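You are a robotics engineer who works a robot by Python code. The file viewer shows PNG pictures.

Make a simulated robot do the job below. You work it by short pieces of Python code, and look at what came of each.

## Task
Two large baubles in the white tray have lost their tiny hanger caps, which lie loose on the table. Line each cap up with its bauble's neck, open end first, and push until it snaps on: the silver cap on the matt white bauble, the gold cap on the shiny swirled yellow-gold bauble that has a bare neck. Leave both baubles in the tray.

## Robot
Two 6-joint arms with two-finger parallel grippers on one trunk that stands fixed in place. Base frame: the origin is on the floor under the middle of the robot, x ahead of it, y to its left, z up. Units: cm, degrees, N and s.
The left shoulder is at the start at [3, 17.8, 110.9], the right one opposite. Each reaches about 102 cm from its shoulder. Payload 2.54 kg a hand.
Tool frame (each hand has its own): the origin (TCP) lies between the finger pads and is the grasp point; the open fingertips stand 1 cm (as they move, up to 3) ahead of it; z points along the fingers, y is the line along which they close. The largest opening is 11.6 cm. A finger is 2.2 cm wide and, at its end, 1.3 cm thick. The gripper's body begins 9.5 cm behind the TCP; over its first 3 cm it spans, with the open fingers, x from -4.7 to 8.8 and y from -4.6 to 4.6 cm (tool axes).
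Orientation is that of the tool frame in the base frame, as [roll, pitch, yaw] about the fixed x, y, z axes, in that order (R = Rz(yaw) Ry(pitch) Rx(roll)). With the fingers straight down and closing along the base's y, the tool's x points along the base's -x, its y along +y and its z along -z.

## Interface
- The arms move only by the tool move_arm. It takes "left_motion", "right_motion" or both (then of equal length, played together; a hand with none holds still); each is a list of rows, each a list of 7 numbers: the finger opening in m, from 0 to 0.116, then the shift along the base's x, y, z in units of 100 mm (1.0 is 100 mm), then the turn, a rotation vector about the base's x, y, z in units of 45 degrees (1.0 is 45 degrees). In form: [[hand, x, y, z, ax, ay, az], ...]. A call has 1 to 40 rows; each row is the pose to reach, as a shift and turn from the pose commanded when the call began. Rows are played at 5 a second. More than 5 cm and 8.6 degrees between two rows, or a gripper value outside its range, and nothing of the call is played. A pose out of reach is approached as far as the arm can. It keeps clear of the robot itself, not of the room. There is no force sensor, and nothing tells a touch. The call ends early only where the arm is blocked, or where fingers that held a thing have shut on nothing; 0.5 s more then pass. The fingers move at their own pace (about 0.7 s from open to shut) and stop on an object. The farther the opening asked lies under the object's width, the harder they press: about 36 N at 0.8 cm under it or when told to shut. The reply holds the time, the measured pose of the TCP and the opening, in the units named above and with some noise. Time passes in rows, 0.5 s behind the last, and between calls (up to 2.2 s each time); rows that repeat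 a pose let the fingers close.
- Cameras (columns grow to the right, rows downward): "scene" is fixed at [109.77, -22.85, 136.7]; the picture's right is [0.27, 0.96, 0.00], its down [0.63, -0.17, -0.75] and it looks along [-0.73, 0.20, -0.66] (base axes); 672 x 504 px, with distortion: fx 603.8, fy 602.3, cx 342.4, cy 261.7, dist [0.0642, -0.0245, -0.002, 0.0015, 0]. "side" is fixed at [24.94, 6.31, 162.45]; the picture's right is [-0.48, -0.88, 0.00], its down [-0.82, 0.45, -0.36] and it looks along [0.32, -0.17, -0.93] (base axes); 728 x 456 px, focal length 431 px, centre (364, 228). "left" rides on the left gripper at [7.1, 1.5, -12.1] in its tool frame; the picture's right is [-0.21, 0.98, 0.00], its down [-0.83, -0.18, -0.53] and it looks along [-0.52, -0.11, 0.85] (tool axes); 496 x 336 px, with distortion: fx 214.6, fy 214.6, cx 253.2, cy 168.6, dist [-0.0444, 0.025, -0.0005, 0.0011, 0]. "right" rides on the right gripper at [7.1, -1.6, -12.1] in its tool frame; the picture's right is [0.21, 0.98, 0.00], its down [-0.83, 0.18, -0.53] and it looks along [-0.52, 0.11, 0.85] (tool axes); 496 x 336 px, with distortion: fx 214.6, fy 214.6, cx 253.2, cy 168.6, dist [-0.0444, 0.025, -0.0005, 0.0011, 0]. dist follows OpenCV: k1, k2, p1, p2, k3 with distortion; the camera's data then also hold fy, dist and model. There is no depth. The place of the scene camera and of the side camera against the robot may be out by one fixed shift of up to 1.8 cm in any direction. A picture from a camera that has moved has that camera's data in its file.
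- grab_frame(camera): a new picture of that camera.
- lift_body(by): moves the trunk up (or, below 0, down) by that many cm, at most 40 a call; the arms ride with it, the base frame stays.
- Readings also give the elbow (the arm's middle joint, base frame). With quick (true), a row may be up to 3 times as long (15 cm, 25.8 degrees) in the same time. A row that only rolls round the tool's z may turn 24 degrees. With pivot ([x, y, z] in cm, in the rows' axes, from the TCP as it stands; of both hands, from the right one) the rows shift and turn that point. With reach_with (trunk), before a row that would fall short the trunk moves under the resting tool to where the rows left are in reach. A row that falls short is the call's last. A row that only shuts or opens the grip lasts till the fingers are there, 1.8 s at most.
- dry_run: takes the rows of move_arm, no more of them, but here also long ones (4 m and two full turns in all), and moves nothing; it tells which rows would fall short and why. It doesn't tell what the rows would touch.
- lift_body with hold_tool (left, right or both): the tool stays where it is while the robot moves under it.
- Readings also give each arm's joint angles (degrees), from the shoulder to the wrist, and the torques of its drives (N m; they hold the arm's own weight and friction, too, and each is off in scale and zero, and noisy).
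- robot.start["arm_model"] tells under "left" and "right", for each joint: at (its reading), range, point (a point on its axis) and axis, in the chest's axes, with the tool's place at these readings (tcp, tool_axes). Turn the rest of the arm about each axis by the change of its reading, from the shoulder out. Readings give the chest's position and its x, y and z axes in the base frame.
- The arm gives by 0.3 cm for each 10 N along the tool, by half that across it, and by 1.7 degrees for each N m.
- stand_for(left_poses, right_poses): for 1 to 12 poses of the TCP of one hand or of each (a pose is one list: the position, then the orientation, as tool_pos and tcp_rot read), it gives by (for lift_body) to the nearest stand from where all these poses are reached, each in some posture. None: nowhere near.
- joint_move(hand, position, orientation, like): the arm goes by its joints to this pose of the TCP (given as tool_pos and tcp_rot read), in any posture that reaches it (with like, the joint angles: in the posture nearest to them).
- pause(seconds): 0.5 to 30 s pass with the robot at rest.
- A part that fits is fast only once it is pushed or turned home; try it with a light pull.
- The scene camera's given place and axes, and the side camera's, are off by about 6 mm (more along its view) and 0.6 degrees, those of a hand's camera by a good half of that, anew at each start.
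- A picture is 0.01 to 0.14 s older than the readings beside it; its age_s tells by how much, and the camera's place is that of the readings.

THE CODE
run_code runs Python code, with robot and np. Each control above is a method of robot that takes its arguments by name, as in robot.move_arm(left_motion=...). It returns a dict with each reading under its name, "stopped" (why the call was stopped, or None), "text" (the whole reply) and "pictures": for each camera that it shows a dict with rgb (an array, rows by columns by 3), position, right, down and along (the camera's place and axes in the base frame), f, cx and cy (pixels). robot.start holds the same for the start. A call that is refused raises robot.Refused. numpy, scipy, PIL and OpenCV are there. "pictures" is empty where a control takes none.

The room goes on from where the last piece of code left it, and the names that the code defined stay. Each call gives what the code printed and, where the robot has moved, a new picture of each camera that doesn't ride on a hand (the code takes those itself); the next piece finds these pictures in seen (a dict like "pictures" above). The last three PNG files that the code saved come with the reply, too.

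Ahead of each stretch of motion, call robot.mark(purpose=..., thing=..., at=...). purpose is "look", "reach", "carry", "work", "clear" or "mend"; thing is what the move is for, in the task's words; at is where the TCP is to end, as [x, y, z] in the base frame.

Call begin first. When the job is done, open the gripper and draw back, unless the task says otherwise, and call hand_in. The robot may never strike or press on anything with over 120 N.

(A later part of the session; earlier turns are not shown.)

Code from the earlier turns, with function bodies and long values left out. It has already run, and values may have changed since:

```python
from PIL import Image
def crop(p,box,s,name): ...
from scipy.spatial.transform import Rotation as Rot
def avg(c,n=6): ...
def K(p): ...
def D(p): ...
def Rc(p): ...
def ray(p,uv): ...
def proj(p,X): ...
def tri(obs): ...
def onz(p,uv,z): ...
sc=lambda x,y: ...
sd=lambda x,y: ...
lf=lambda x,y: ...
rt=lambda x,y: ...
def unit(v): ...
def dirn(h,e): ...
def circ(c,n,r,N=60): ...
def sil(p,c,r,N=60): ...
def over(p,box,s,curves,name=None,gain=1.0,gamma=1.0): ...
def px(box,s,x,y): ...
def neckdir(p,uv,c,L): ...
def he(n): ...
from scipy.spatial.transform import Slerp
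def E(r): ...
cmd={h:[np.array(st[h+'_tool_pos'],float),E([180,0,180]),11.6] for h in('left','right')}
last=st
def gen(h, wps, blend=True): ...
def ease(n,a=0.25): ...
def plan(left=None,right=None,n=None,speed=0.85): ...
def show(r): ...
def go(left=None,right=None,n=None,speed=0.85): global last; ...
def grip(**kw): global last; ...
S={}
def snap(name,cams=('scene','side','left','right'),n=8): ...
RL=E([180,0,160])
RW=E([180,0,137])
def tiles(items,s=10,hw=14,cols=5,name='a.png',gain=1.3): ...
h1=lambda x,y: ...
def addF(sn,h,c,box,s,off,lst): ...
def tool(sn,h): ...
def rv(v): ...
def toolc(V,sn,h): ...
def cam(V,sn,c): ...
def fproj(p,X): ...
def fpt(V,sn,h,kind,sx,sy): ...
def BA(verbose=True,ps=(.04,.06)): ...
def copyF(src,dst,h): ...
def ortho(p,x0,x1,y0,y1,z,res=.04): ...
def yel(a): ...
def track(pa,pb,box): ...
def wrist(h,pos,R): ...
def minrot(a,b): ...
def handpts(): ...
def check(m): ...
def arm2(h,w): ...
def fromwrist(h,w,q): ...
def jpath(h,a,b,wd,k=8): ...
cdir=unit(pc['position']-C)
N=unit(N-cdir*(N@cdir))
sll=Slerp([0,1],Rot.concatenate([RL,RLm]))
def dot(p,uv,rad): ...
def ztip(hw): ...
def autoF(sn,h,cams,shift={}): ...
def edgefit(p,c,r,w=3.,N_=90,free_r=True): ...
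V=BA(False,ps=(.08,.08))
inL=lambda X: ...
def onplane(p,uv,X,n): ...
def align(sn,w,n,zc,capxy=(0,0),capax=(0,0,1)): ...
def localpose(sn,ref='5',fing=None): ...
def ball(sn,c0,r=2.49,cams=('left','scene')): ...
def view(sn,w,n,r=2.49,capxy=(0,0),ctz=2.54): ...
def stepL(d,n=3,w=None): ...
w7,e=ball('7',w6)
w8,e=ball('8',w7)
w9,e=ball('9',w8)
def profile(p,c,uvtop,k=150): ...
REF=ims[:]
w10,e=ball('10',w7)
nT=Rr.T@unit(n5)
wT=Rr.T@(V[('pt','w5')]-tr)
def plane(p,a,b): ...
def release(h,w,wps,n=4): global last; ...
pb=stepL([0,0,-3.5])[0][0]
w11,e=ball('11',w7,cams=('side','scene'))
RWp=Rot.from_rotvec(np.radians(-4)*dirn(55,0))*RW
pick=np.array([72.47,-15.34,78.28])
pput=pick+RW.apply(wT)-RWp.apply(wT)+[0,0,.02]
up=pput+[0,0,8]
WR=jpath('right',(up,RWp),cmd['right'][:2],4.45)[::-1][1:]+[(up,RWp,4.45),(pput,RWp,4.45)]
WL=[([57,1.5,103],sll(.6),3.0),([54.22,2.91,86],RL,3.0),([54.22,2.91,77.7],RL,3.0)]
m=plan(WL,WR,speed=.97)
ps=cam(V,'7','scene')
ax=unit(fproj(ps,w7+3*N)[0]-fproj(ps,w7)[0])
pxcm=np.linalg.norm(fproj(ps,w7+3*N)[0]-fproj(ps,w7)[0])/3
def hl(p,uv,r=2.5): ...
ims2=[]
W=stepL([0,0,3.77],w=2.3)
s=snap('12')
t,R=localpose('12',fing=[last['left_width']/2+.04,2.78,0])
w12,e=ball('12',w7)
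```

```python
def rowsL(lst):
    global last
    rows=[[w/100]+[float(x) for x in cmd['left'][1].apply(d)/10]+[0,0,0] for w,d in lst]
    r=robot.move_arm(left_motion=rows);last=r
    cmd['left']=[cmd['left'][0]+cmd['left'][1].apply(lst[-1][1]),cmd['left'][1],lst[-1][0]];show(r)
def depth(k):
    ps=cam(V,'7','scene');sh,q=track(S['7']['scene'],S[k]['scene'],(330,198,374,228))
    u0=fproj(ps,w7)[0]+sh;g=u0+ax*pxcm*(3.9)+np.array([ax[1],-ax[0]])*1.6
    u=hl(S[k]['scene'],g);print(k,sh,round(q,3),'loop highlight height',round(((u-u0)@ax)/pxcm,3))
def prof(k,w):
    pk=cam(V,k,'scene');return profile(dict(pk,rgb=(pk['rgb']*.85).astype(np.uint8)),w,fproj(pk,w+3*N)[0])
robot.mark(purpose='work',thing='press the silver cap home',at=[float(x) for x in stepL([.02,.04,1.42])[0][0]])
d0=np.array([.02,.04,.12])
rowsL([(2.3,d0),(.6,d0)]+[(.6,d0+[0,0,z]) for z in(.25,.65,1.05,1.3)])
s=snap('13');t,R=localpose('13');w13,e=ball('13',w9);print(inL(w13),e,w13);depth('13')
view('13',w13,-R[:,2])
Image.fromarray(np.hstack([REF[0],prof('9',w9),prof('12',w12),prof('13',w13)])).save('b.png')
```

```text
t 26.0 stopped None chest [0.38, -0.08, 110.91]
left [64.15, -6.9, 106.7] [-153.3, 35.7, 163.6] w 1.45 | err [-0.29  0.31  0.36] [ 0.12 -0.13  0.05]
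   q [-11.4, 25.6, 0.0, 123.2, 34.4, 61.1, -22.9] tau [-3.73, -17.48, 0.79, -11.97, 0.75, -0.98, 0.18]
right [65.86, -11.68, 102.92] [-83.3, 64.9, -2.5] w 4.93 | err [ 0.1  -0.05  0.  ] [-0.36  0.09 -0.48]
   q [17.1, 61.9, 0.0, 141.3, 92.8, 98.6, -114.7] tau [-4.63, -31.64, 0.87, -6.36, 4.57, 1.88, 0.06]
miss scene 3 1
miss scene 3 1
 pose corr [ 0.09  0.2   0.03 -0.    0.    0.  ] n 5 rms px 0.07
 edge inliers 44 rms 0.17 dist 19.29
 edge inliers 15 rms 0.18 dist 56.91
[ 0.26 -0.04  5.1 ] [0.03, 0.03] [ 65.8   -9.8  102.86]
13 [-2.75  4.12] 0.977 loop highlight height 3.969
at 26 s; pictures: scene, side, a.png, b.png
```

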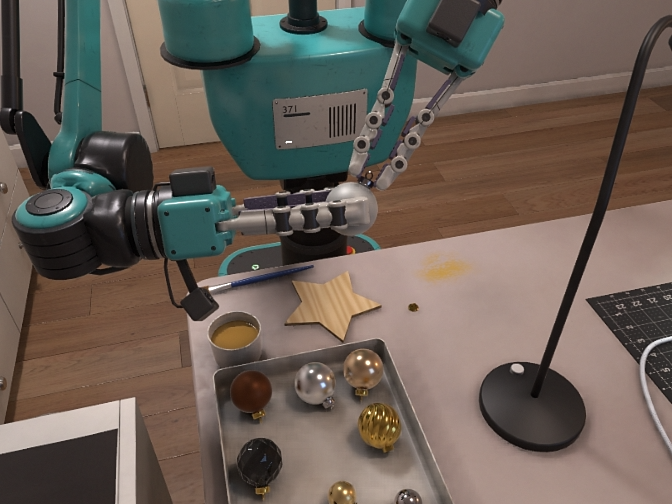

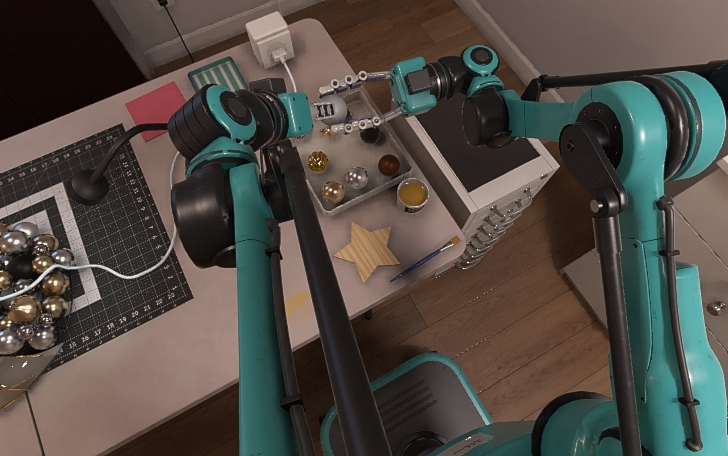

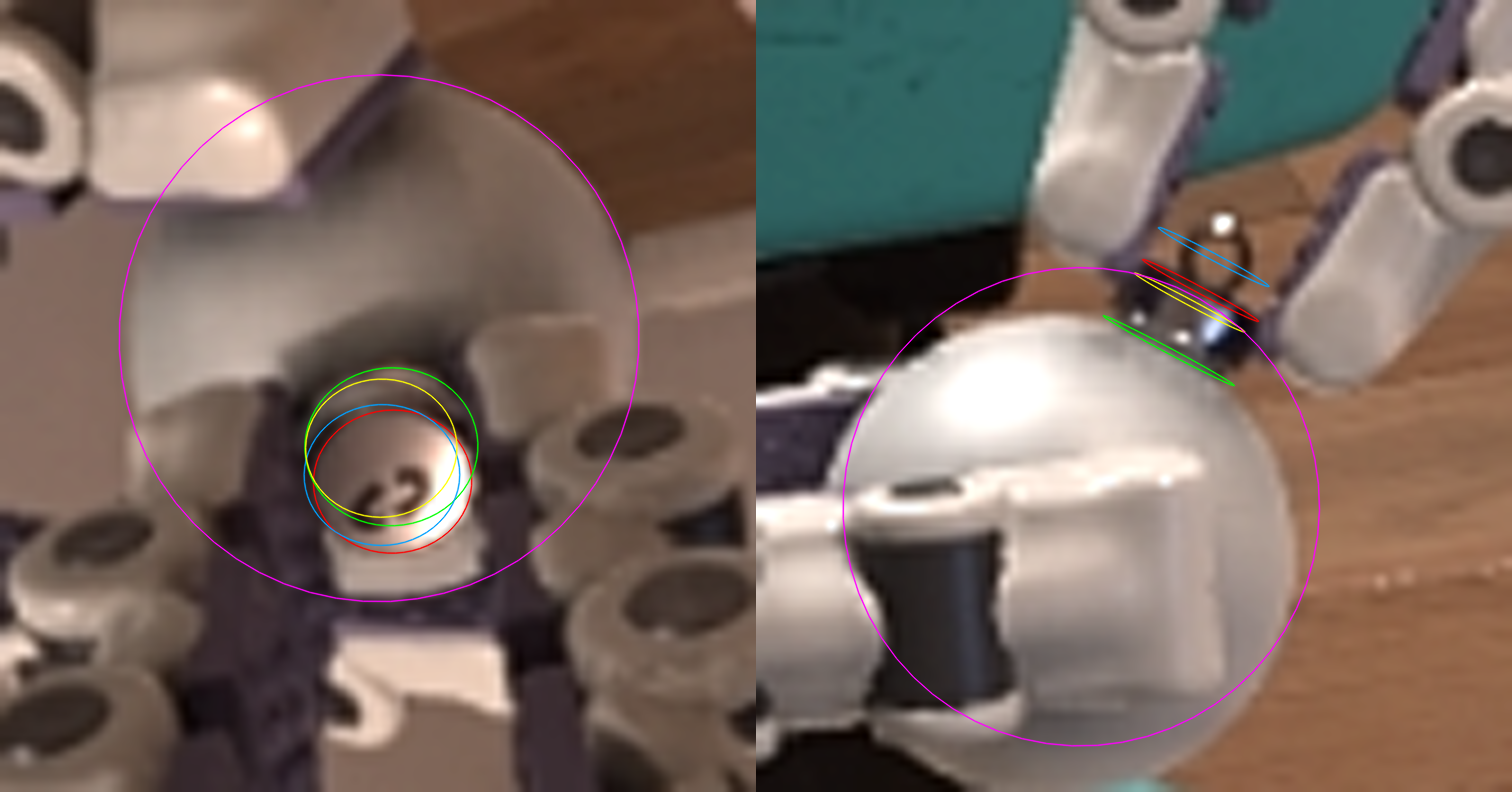

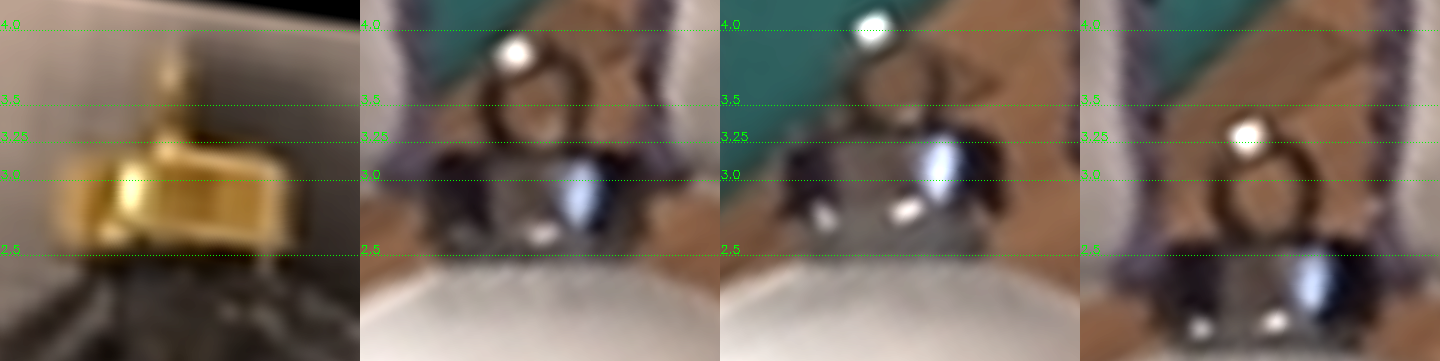

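```python
w13,e=ball('13',w9-N*.55);w13,e=ball('13',w13);print(inL(w13),e,w13)
s=snap('13b');t,R=localpose('13b');w13b,e=ball('13b',w13);print(inL(w13b),e,w13b)
for k,w in(('7',w7),('8',w8),('9',w9),('10',w10),('12',w12),('13',w13),('13b',w13b)):
    p=cam(V,k,'right');tr,Rr=toolc(V,k,'right');u,dd=edgefit(p,w,2.49,w=4);print(k,'in right tool',Rr.T@(onplane(p,u,tr,Rr[:,1]+Rr[:,2]*0)-tr)*0+Rr.T@(p['position']+ray(p,u)[1]*dd-tr),Rr.T@(w-tr))
t,R=toolc(V,'13b','left')
view('13b',w13b,-R[:,2])
Image.fromarray(np.vstack([np.hstack([REF[0],prof('9',w9),prof('10',w10)]),np.hstack([prof('12',w12),prof('13',w13),prof('13b',w13b)])])).save('b.png')
```

```text
edge inliers 27 rms 0.18 dist 19.66
 edge inliers 43 rms 0.16 dist 56.91
 edge inliers 31 rms 0.18 dist 19.59
 edge inliers 46 rms 0.18 dist 56.95
[ 0.07 -0.04  5.71] [0.02, 0.02] [ 66.18 -10.2  102.53]
miss scene 3 1
miss scene 3 1
 pose corr [ 0.1   0.19  0.03 -0.    0.   -0.  ] n 5 rms px 0.07
 edge inliers 30 rms 0.17 dist 19.55
 edge inliers 47 rms 0.19 dist 57.02
[ 0.06 -0.04  5.72] [0.02, 0.02] [ 66.2  -10.21 102.54]
 edge inliers 73 rms 0.17 dist 14.95
7 in right tool [ 0.02 -0.01  1.74] [ 0.01 -0.09  1.84]
 edge inliers 72 rms 0.16 dist 14.94
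8 in right tool [ 0.02 -0.01  1.74] [0.12 0.   1.76]
 edge inliers 72 rms 0.16 dist 14.94
9 in right tool [ 0.02 -0.02  1.74] [ 0.1  -0.02  1.81]
 edge inliers 73 rms 0.17 dist 14.95
10 in right tool [ 0.02 -0.01  1.75] [0.21 0.2  1.83]
 edge inliers 71 rms 0.18 dist 14.93
12 in right tool [ 0.03 -0.02  1.73] [ 0.3  -0.03  1.91]
 edge inliers 70 rms 0.14 dist 14.64
13 in right tool [ 0.35 -0.02  1.56] [0.44 0.12 1.56]
 edge inliers 70 rms 0.14 dist 14.64
13b in right tool [ 0.35 -0.02  1.56] [0.44 0.09 1.55]
at 26 s; pictures: a.png, b.png
```

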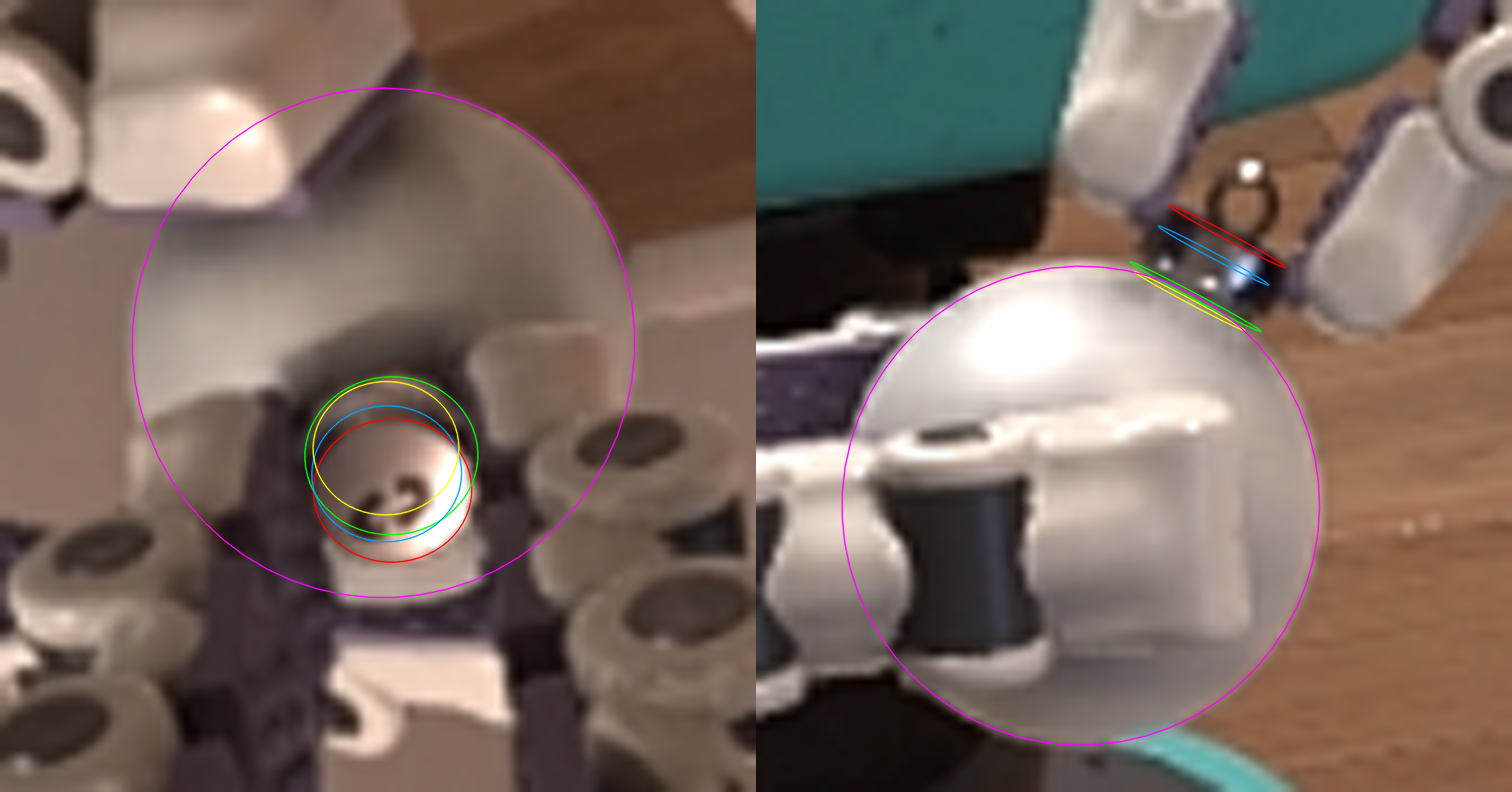

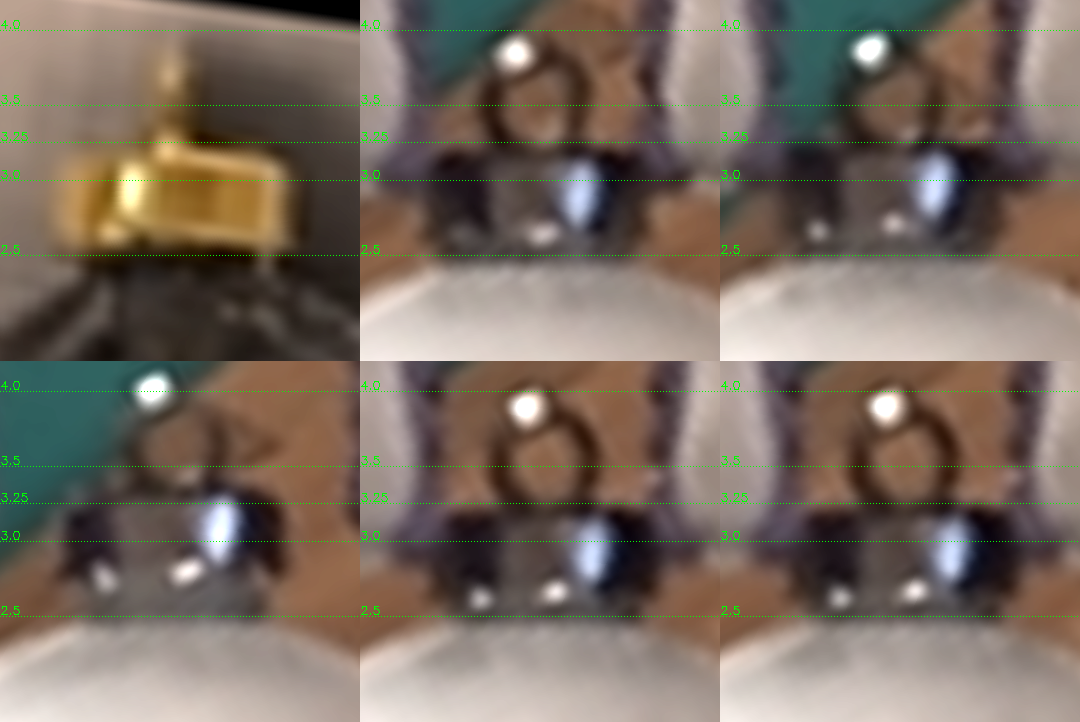

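```python
robot.mark(purpose='work',thing='light pull on the silver cap to check that it holds',at=[float(x) for x in stepL([0,0,-.95])[0][0]])
rowsL([(.6,np.array([.02,-.02,z])) for z in(-.3,-.7,-.95)])
s=snap('14');t,R=localpose('14');w14,e=ball('14',w13+N*.35);w14,e=ball('14',w14);print(inL(w14),e,w14)
last=robot.pause(seconds=1.5);show(last)
s=snap('15');t,R=localpose('15');w15,e=ball('15',w14);print(inL(w15),e,w15)
view('15',w15,-R[:,2])
Image.fromarray(np.hstack([REF[0],prof('13',w13),prof('14',w14),prof('15',w15)])).save('b.png')
for k in('10','12','13','14','15'):print(k,track(S['7']['scene'],S[k]['scene'],(300,200,350,230)))
```

```text
t 26.9 stopped None chest [0.38, -0.07, 110.91]
left [63.92, -6.44, 107.15] [-153.3, 35.8, 163.6] w 1.45 | err [-0.14  0.23  0.12] [ 0.09 -0.23  0.05]
   q [-11.1, 25.0, 0.0, 123.0, 34.5, 61.2, -23.2] tau [-0.41, -22.37, 0.63, -13.36, 0.7, -0.68, 0.22]
right [65.66, -11.44, 103.01] [-82.2, 64.8, -1.0] w 4.93 | err [-0.1   0.19  0.09] [ 0.1  -0.02  0.03]
   q [16.8, 61.7, 0.0, 141.4, 93.3, 98.8, -114.7] tau [0.19, -27.27, 0.74, -6.11, 2.11, -0.05, 0.14]
miss scene 3 1
miss scene 3 1
 pose corr [ 0.11 -0.05 -0.03 -0.03  0.02 -0.02] n 5 rms px 0.08
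 edge inliers 35 rms 0.19 dist 19.63
 edge inliers 45 rms 0.19 dist 57.02
 edge inliers 33 rms 0.15 dist 19.54
 edge inliers 40 rms 0.14 dist 57.05
[ 0.07 -0.    5.7 ] [0.01, 0.01] [ 66.06  -9.88 102.81]
t 28.4 stopped None chest [0.38, -0.08, 110.91]
left [63.91, -6.45, 107.15] [-153.3, 35.8, 163.6] w 1.45 | err [-0.15  0.22  0.12] [ 0.09 -0.23  0.05]
   q [-11.1, 25.0, 0.0, 123.0, 34.4, 61.2, -23.1] tau [-0.39, -22.14, 0.72, -13.31, 0.81, -0.48, 0.18]
right [65.66, -11.44, 103.01] [-82.2, 64.8, -0.9] w 4.93 | err [-0.1   0.19  0.09] [ 0.1  -0.02  0.13]
   q [16.8, 61.7, 0.0, 141.3, 93.3, 98.8, -114.7] tau [0.86, -26.75, 1.13, -6.13, 1.91, -0.36, 0.11]
miss scene 3 1
miss scene 3 1
 pose corr [ 0.1  -0.04 -0.02 -0.02  0.01 -0.01] n 5 rms px 0.09
 edge inliers 30 rms 0.11 dist 19.56
 edge inliers 45 rms 0.16 dist 57.03
[ 0.07 -0.    5.71] [0.01, 0.01] [ 66.04  -9.87 102.81]
10 (array([ 0.88, -1.25]), 0.9849628210067749)
12 (array([0.  , 0.12]), 0.9936524629592896)
13 (array([-2.88,  3.75]), 0.9716446995735168)
14 (array([ 0.62, -0.38]), 0.9726519584655762)
15 (array([ 0.75, -0.5 ]), 0.9705322980880737)
at 28 s; pictures: scene, side, a.png, b.png
```

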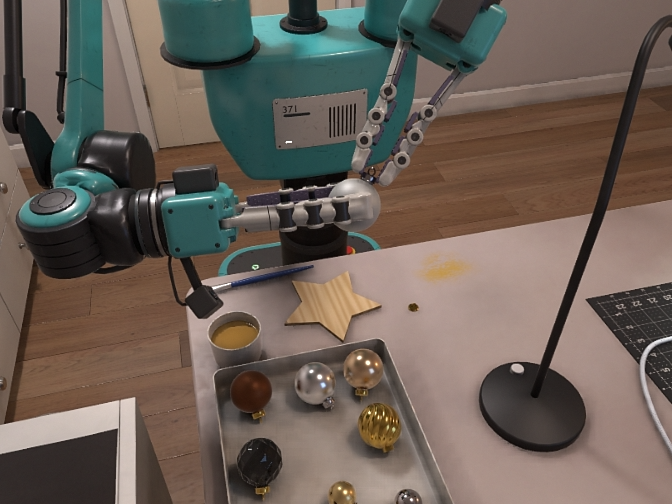

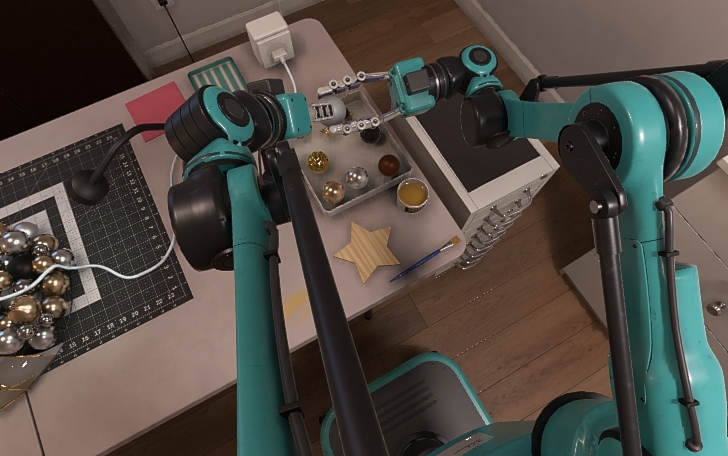

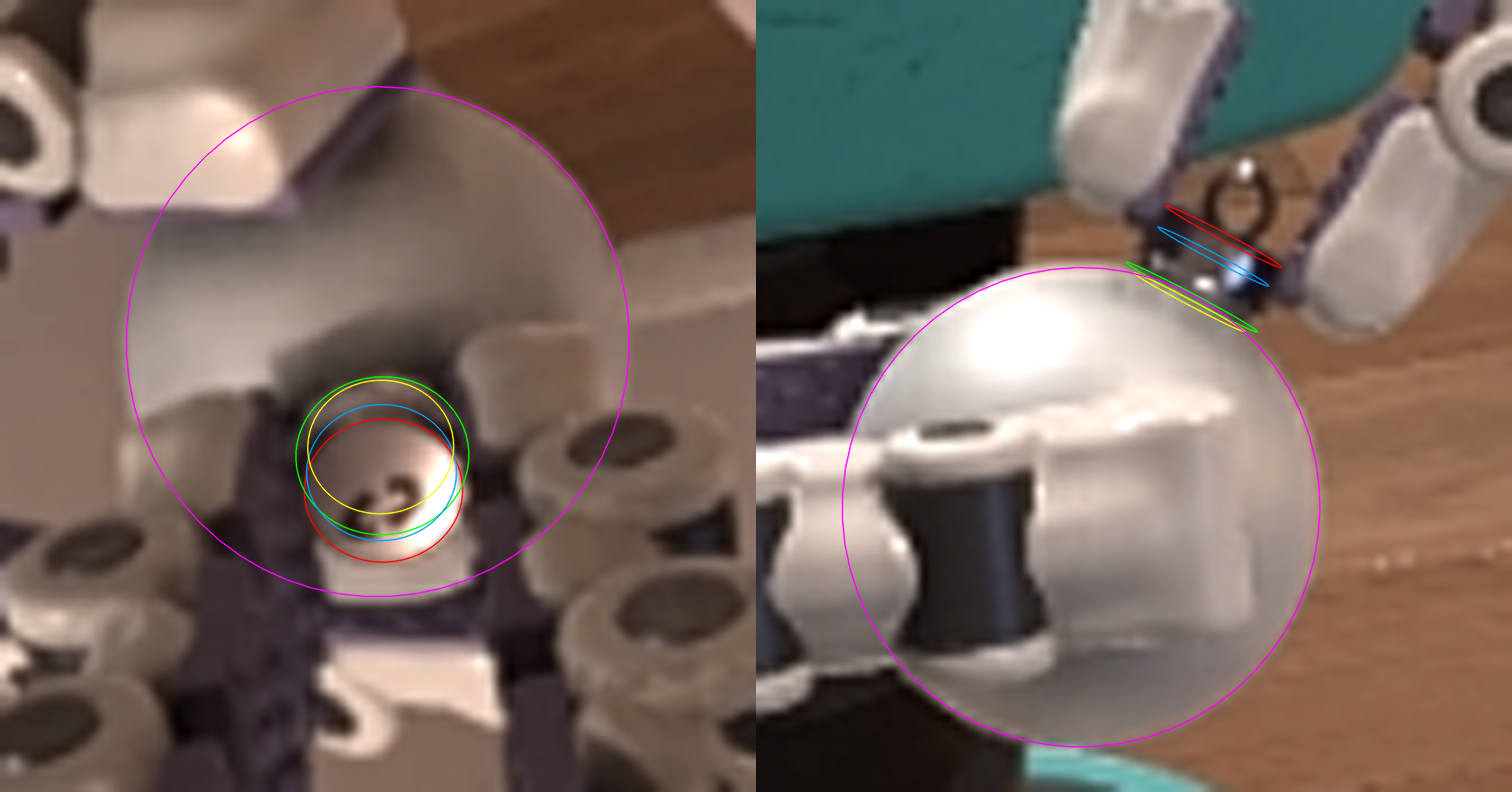

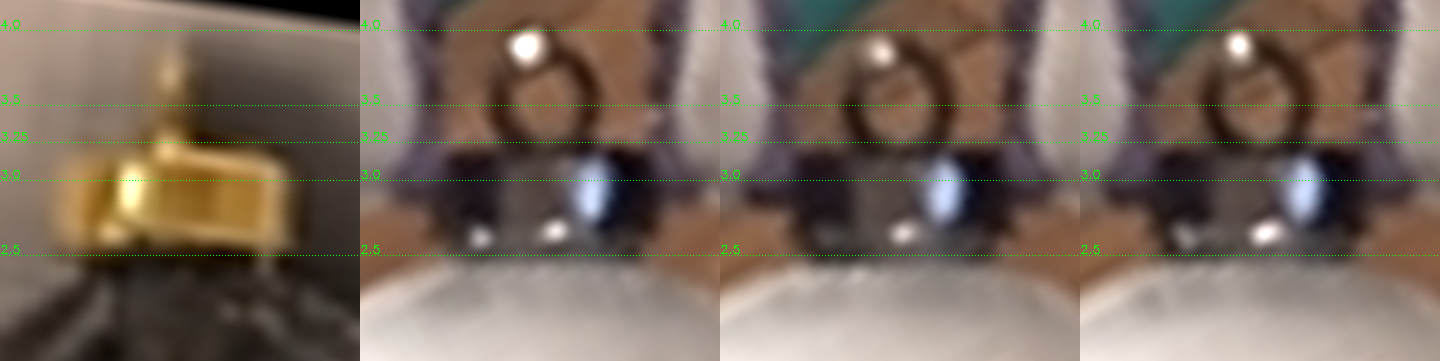

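```python
rowsL([(.6,np.array([0,0,z])) for z in(-.08,-.08)])
s=snap('16');t,R=localpose('16');w16,e=ball('16',w15);print(inL(w16),e,w16)
sh=track(S['7']['scene'],S['16']['scene'],(300,200,350,230))[0];print(sh,'pull N',sh@ax*13.7/4.66)
Image.fromarray(np.hstack([REF[0],prof('13',w13),prof('15',w15),prof('16',w16)])).save('b.png')
```

```text
t 28.9 stopped None chest [0.38, -0.08, 110.91]
left [63.91, -6.45, 107.18] [-153.3, 35.8, 163.6] w 1.45 | err [-0.12  0.17  0.1 ] [ 0.09 -0.23  0.05]
   q [-11.1, 25.0, 0.0, 123.0, 34.4, 61.2, -23.1] tau [-0.65, -22.7, 0.48, -14.17, 0.86, -0.5, 0.24]
right [65.66, -11.44, 103.04] [-82.2, 64.9, -0.8] w 4.93 | err [-0.1   0.19  0.12] [0.1  0.08 0.23]
   q [16.8, 61.7, 0.0, 141.3, 93.4, 98.8, -114.7] tau [0.61, -26.45, 0.96, -6.13, 1.68, -0.3, 0.19]
 pose corr [ 0.04 -0.03 -0.07 -0.06  0.02 -0.03] n 6 rms px 0.15
 edge inliers 30 rms 0.18 dist 19.59
 edge inliers 43 rms 0.14 dist 57.04
[0.08 0.   5.71] [0.02, 0.02] [ 65.98  -9.85 102.78]
[ 0.75 -0.75] pull N 2.9813223883600175
at 29 s; pictures: scene, side, b.png
```

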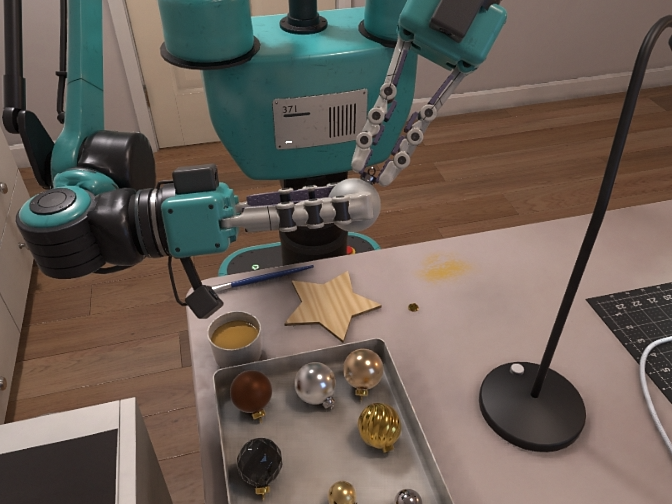

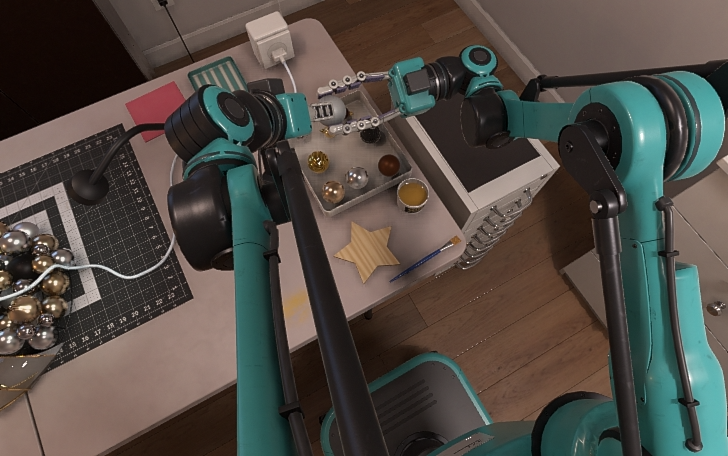

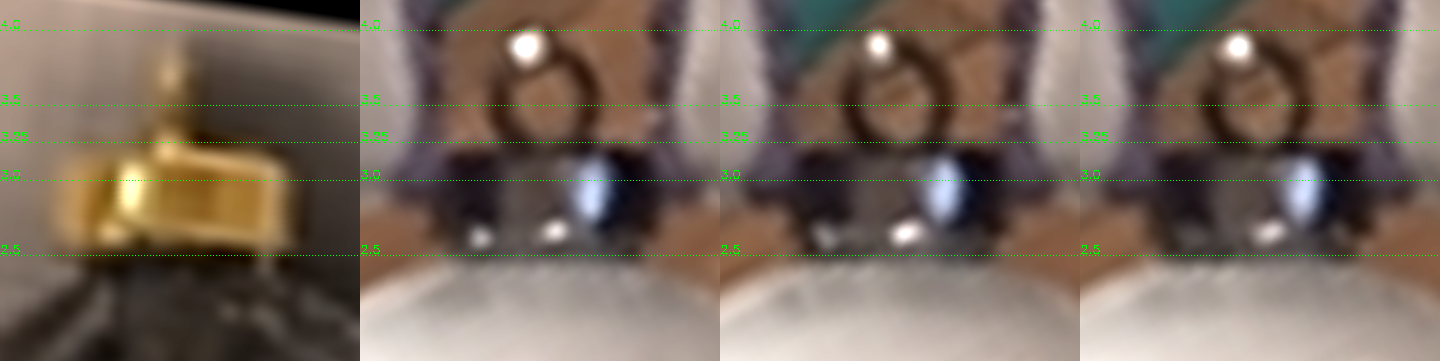

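```python
robot.mark(purpose='clear',thing='silver cap',at=[float(x) for x in stepL([0,0,.35])[0][0]])
rowsL([(.6,np.array([0,0,.35])),(3.0,np.array([0,0,.35]))])
s=snap('17');t,R=localpose('17',fing=[last['left_width']/2+.04,2.8,0]);w17,e=ball('17',w16);print(inL(w17),e,w17)
Image.fromarray(np.hstack([REF[0],prof('12',w12),prof('16',w16),prof('17',w17)])).save('b.png')
```

```text
t 29.6 stopped None chest [0.39, -0.08, 110.91]
left [64.06, -6.67, 107.03] [-153.3, 35.7, 163.5] w 2.95 | err [-0.1   0.15  0.2 ] [ 0.12 -0.13 -0.05]
   q [-11.2, 25.2, 0.0, 122.9, 34.3, 61.2, -23.0] tau [-1.68, -20.88, 0.64, -13.29, 0.96, -0.8, 0.23]
right [65.76, -11.53, 103.2] [-82.4, 64.9, -1.2] w 4.93 | err [-0.    0.1   0.28] [0.02 0.08 0.01]
   q [16.9, 61.7, 0.0, 141.3, 93.3, 98.7, -114.7] tau [-0.55, -27.62, 0.9, -5.97, 2.1, 0.18, 0.06]
 pose corr [ 0.3  -0.03 -0.02  0.01 -0.    0.01] n 6 rms px 0.10
 edge inliers 51 rms 0.13 dist 19.29
 edge inliers 42 rms 0.15 dist 57.12
[ 0.08 -0.03  5.64] [0.01, 0.01] [ 66.21  -9.99 102.85]
at 30 s; pictures: scene, side, b.png
```

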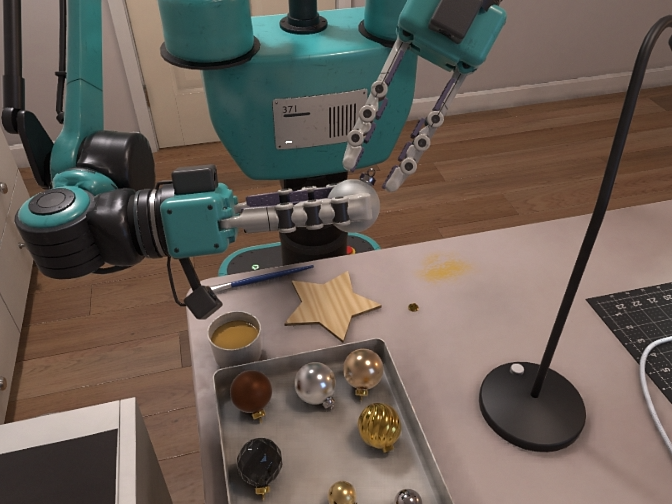

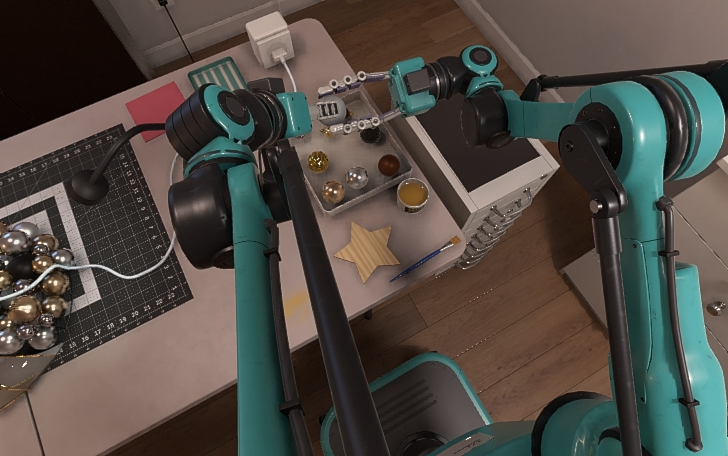

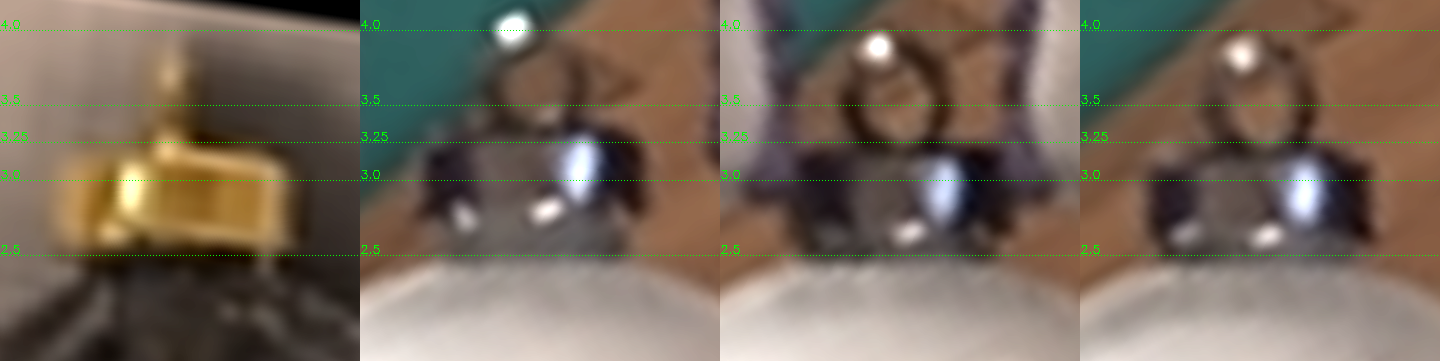

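```python
W=stepL([0,0,-3.5])
robot.mark(purpose='clear',thing='silver cap',at=[float(x) for x in W[0][0]])
go(W,n=3)
s=snap('18');w18,e=ball('18',w17,cams=('side','scene'))
Image.fromarray(np.hstack([REF[0],prof('11',w11),prof('17',w17),prof('18',w18)])).save('b.png')
def ballR(k,w,r=2.49):
    p=cam(V,k,'right');tr,Rr=toolc(V,k,'right');u,dd=edgefit(p,w,r,w=4);return Rr.T@(p['position']+ray(p,u)[1]*dd-tr)
wT2=ballR('18',w18);wT0=ballR('4',V[('pt','white')]);print(wT0,wT2)
pput=pick+RW.apply(wT0)-RWp.apply(wT2)+[0,0,.02];print(pput)
up=pput+[0,0,8]
WR=jpath('right',(up,RWp),cmd['right'][:2],4.45)[::-1][1:]+[(up,RWp,4.45),(pput,RWp,4.45)]
WL=[([57,1.5,103],sll(.6),3.0),([54.22,2.91,86],RL,3.0),([54.22,2.91,77.7],RL,3.0)]
m=plan(WL,WR,speed=.97);print(len(m['left_motion']));check(m)
print(robot.dry_run(**m)['text'])
```

```text
t 30.8 stopped None chest [0.37, -0.07, 110.91]
left [62.73, -4.71, 109.57] [-153.3, 35.7, 163.5] w 2.95 | err [-0.14  0.08  0.2 ] [ 0.12 -0.13 -0.05]
   q [-9.3, 20.6, 0.0, 119.9, 35.1, 62.3, -24.7] tau [-0.66, -20.5, 0.67, -14.2, 1.22, -0.64, 0.17]
right [65.74, -11.51, 103.2] [-82.4, 64.9, -1.1] w 4.93 | err [-0.02  0.12  0.28] [0.02 0.08 0.11]
   q [16.8, 61.8, 0.0, 141.3, 93.3, 98.7, -114.7] tau [-0.79, -27.5, 1.05, -6.19, 2.14, 0.24, 0.16]
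 edge inliers 55 rms 0.17 dist 73.08
 edge inliers 51 rms 0.20 dist 56.86
 edge inliers 70 rms 0.15 dist 14.59
 edge inliers 48 rms 0.13 dist 15.09
[-0.03  0.    1.88] [ 0.41 -0.02  1.53]
[ 72.71 -15.56  77.97]
32
0 hands 3.5 lamp 13.7 lowR 93.3 lowL 106.1 [-35.  63.  25.] [  93.   99. -114.]
3 hands 4.1 lamp 13.6 lowR 93.7 lowL 105.3 [-33.  64.  23.] [  89.   99. -108.]
6 hands 6.2 lamp 13.4 lowR 94.9 lowL 103.4 [-28.  67.  21.] [ 81. 100. -95.]
9 hands 9.8 lamp 13.5 lowR 96.9 lowL 100.6 [-22.  71.  18.] [ 69.  99. -76.]
12 hands 12.6 lamp 13.8 lowR 96.7 lowL 96.9 [-16.  75.  15.] [ 57.  98. -56.]
15 hands 14.5 lamp 14.0 lowR 94.5 lowL 92.5 [-10.  79.  11.] [ 44.  96. -35.]
18 hands 16.3 lamp 14.5 lowR 91.8 lowL 88.0 [-5. 84.  7.] [ 31.  93. -13.]
21 hands 13.8 lamp 14.4 lowR 88.5 lowL 83.5 [-1. 88.  5.] [17. 90. 10.]
24 hands 11.2 lamp 14.2 lowR 84.7 lowL 79.2 [-0. 90.  4.] [ 4. 87. 34.]
27 hands 9.6 lamp 14.4 lowR 79.5 lowL 76.0 [ 0. 90.  4.] [-2. 87. 46.]
30 hands 9.3 lamp 14.4 lowR 75.2 lowL 74.6 [ 0. 90.  4.] [-2. 87. 46.]
31 hands 9.3 lamp 14.4 lowR 74.8 lowL 74.5 [ 0. 90.  4.] [-2. 87. 46.]
every row is in reach
at 31 s; pictures: scene, side, b.png
```

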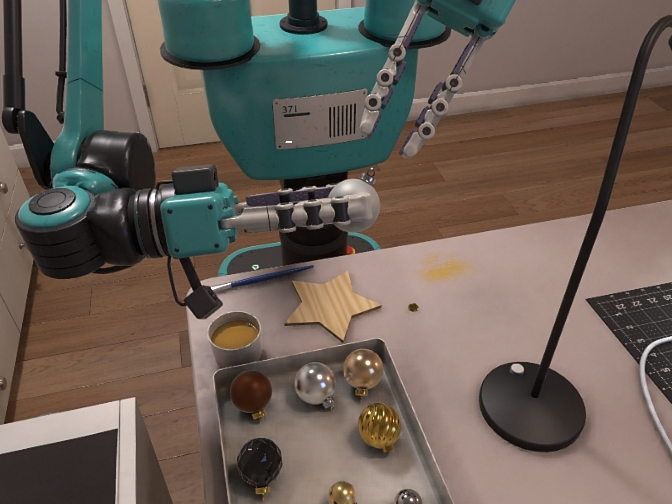

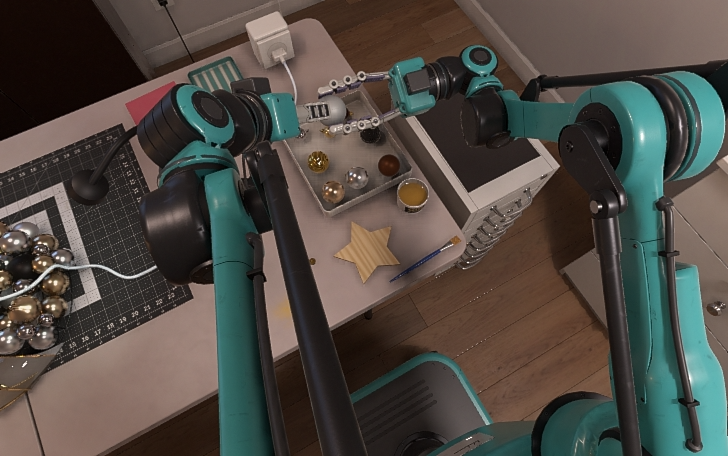

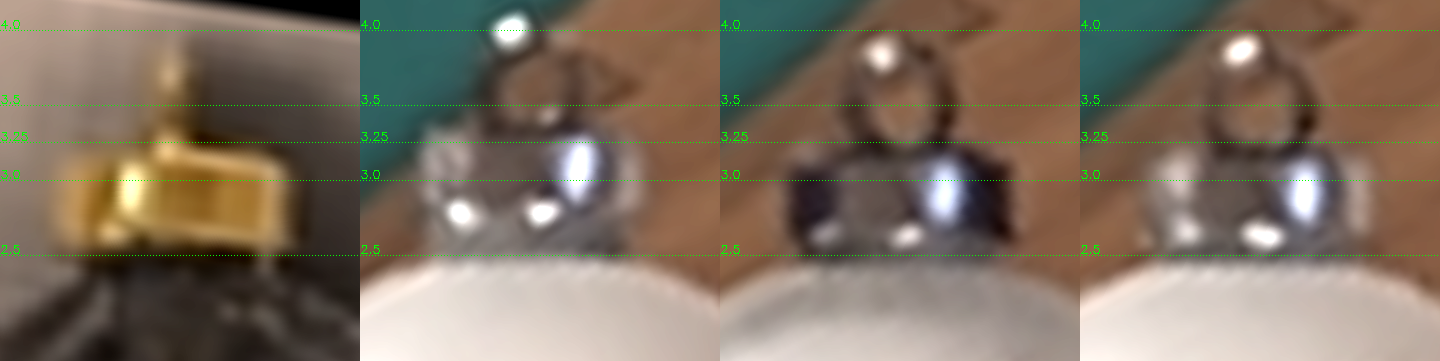

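```python
pput=pick+RW.apply([.02,0,1.76])-RWp.apply(wT2);up=pput+[0,0,8]
WR=jpath('right',(up,RWp),cmd['right'][:2],4.45)[::-1][1:]+[(up,RWp,4.45),(pput,RWp,4.45)]
robot.mark(purpose='carry',thing='matt white bauble back to the tray (left hand on to the gold cap)',at=[float(x) for x in pput])
go(WL,WR,speed=.97)
s=snap('19')
ps=cam(V,'19','scene');u,_=edgefit(ps,V[('pt','white')],2.49,free_r=False);print(u,fproj(ps,V[('pt','white')]))
over(s['left'],(180,100,345,215),7,[],'a.png',1.3)
a=over(s['scene'],(380,250,460,345),8,[],None,1.3)
b=over(s['scene'],(265,385,375,480),8,[],None,1.3)
Image.fromarray(np.hstack([a,b])).save('c.png')
```

```text
t 38.0 stopped None chest [0.39, -0.03, 110.91]
left [54.08, 3.01, 77.99] [-180.0, 0.1, 159.8] w 2.95 | err [-0.14  0.1   0.29] [-0.03 -0.09 -0.2 ]
   q [-16.3, 53.2, 0.0, 153.8, -0.1, 89.7, -3.9] tau [-1.23, -23.96, 0.93, -7.95, 0.0, 0.09, 0.21]
right [72.61, -15.37, 78.5] [179.3, 3.7, 137.1] w 4.93 | err [-0.07  0.16  0.43] [0.28 0.09 0.13]
   q [-2.7, 68.0, 0.0, 129.6, -2.2, 86.7, 45.7] tau [-0.63, -29.04, 1.12, -7.53, 0.36, 0.18, 0.16]
 edge inliers 52 rms 0.17 dist 70.92
(np.float64(318.4206097194312), np.float64(431.6427752570647)) [[318.02 432.27]]
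at 38 s; pictures: scene, side, a.png, c.png
```

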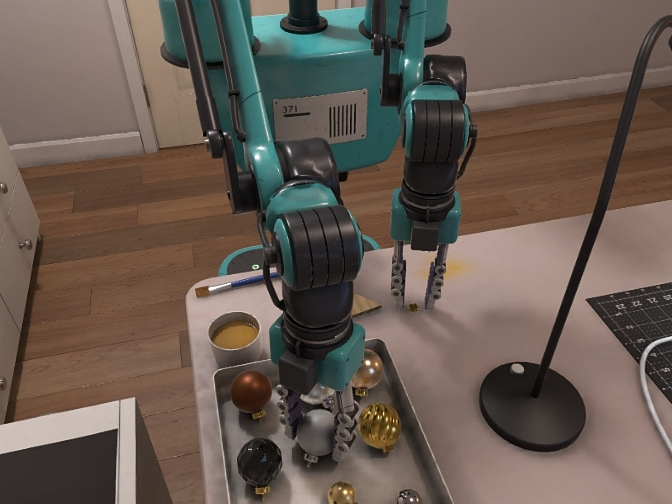

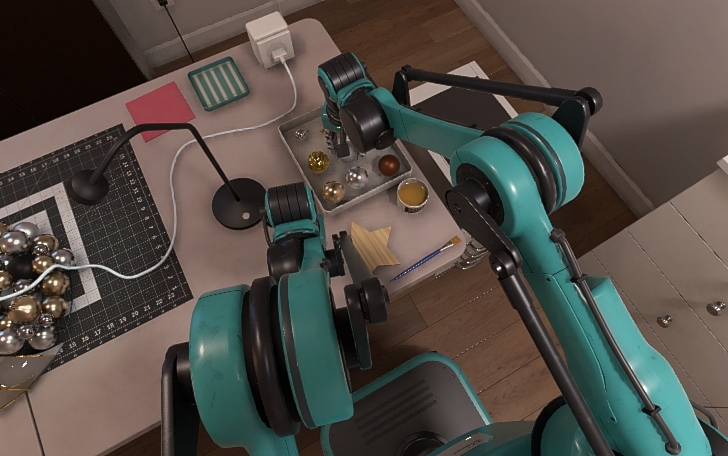

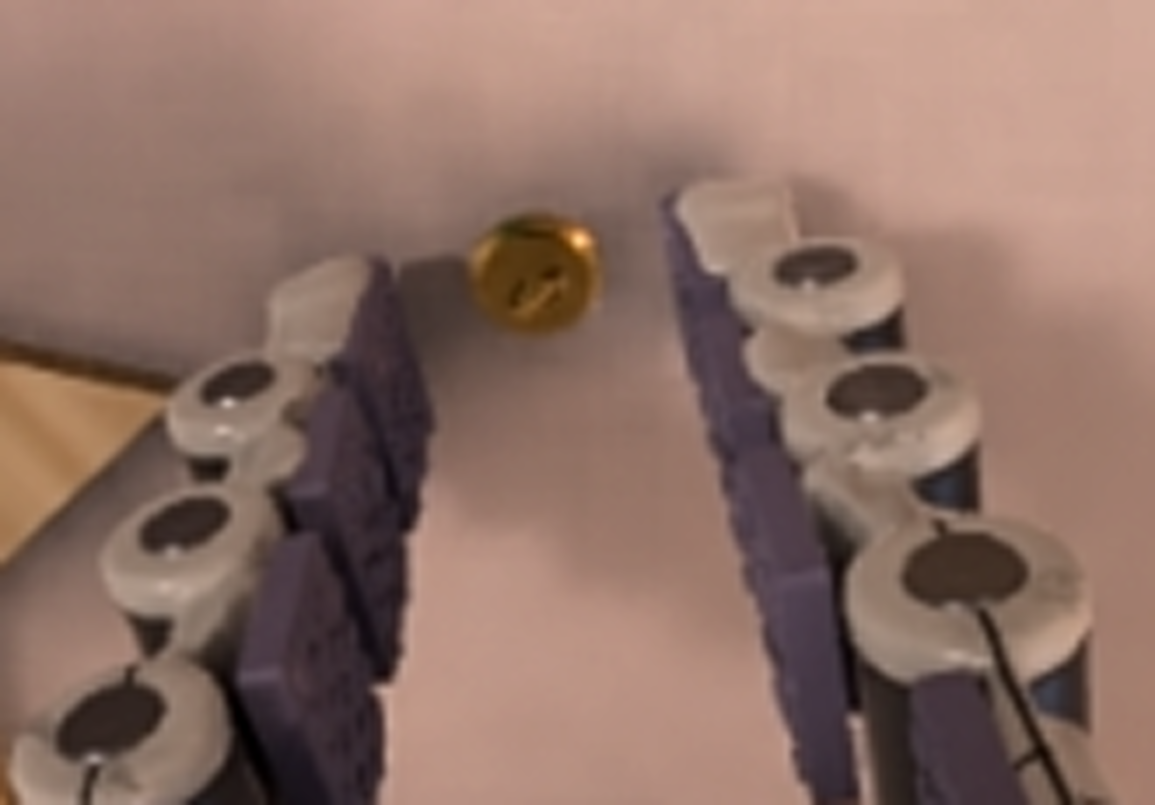

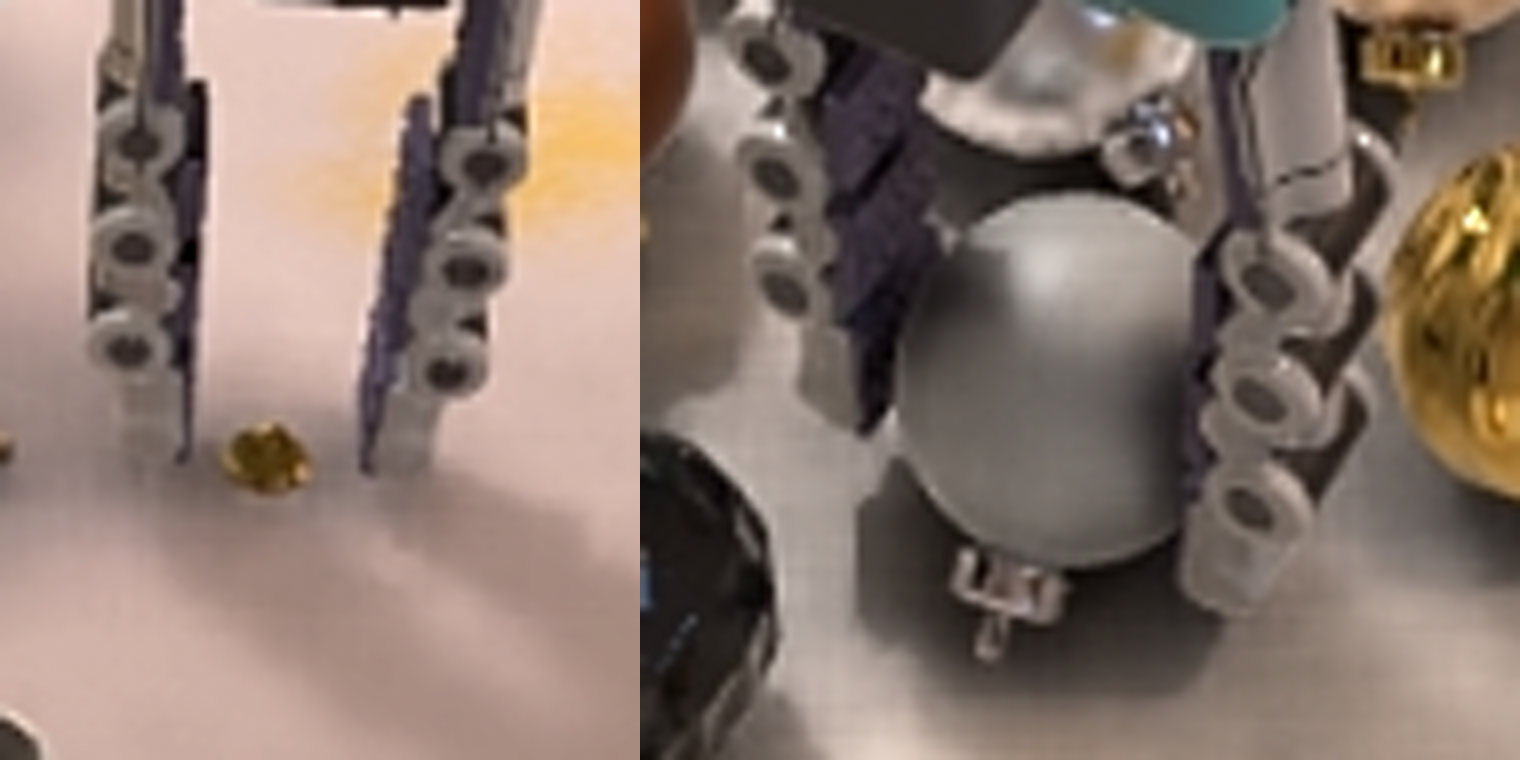

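```python
robot.mark(purpose='reach',thing='gold cap (right hand lets go of the white bauble)',at=[54.22,2.9,76.52])
go([([54.22,2.9,76.52],RL,2.4)],[(pput-[0,0,.1],RWp,4.45)],n=3)
grip(left=0.6,right=6.0)
s=snap('20')
over(s['left'],(200,110,320,190),8,[],'a.png',1.5)
a=over(s['scene'],(380,250,460,345),8,[],None,1.3)
b=over(s['scene'],(265,385,375,480),8,[],None,1.3)
Image.fromarray(np.hstack([a,b])).save('c.png')
RG=E([180,0,50]);slg=Slerp([0,1],Rot.concatenate([RWp,RG]))
pg=np.array([73.3,-8.42,78.25])
WR=[(cmd['right'][0]+RWp.apply([0,0,-5.5]),RWp,6.0),(pg+[0,0,5.5],RG,6.0),(pg+[0,0,3.2],RG,6.0)]
m=plan(None,WR,speed=.97);check(m);print(robot.dry_run(**m)['text'])
for r_ in m['right_motion']:print(np.array(r_[1:4])*10+cmd['right'][0],round(r_[6]*45,1))
```

```text
t 39.1 stopped None chest [0.34, -0.04, 110.92]
left [54.08, 2.89, 76.9] [-180.0, 0.1, 159.8] w 2.36 | err [-0.14 -0.01  0.38] [-0.03 -0.09 -0.2 ]
   q [-16.3, 54.9, 0.0, 154.8, -0.1, 89.7, -3.8] tau [-1.08, -23.43, 0.67, -6.69, 0.06, 0.27, 0.19]
right [72.6, -15.35, 78.49] [179.4, 3.8, 137.1] w 4.93 | err [-0.08  0.18  0.52] [0.14 0.09 0.12]
   q [-2.8, 68.1, 0.0, 129.6, -2.3, 86.7, 45.8] tau [-1.42, -28.05, 1.28, -7.04, 0.67, 0.29, 0.13]
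t 40.4 stopped None chest [0.4, -0.03, 110.91]
left [54.08, 2.94, 76.85] [-180.0, 0.1, 159.8] w 1.43 | err [-0.14  0.04  0.33] [-0.03 -0.09 -0.2 ]
   q [-16.3, 54.9, 0.0, 154.9, -0.1, 89.7, -3.8] tau [-1.55, -22.95, 0.37, -6.71, 0.06, 0.31, 0.24]
right [72.7, -15.45, 78.3] [179.5, 3.7, 137.1] w 5.99 | err [0.02 0.08 0.33] [0.14 0.23 0.12]
   q [-2.8, 68.4, 0.0, 129.6, -2.3, 86.8, 45.8] tau [-0.62, -31.18, 0.87, -7.71, 0.3, 0.11, 0.1]
0 hands 9.3 lamp 14.4 lowR 75.4 lowL 73.3 [-0. 90.  4.] [-2. 87. 46.]
3 hands 9.6 lamp 14.4 lowR 80.3 lowL 73.3 [-0. 90.  4.] [-2. 87. 52.]
6 hands 9.8 lamp 14.4 lowR 80.4 lowL 73.3 [-0. 90.  4.] [-2. 88. 77.]
9 hands 10.8 lamp 12.4 lowR 80.4 lowL 73.3 [-0. 90.  4.] [ -2.  89. 102.]
12 hands 10.5 lamp 11.7 lowR 80.5 lowL 73.3 [-0. 90.  4.] [ -1.  90. 126.]
15 hands 9.9 lamp 11.8 lowR 78.8 lowL 73.3 [-0. 90.  4.] [ -0.  90. 138.]
16 hands 9.7 lamp 11.8 lowR 78.2 lowL 73.3 [-0. 90.  4.] [ -0.  90. 138.]
every row is in reach
[ 72.64 -15.51  78.56] 0.0
[ 72.55 -15.44  80.11] 0.0
[ 72.4  -15.33  82.78] -0.1
[ 72.42 -14.88  83.48] -5.4
[ 72.5  -14.27  83.5 ] -13.1
[ 72.59 -13.65  83.53] -21.0
[ 72.67 -13.02  83.56] -28.9
[ 72.76 -12.4   83.58] -36.7
[ 72.84 -11.76  83.61] -44.7
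[ 72.93 -11.14  83.64] -52.6
[ 73.01 -10.52  83.66] -60.5
[73.1  -9.9  83.69] -68.3
[73.18 -9.29 83.71] -76.0
[73.25 -8.77 83.74] -82.5
[73.3  -8.45 83.38] -86.6
[73.3  -8.42 82.03] -87.0
[73.3  -8.42 81.45] -87.0
at 40 s; pictures: scene, side, a.png, c.png
```

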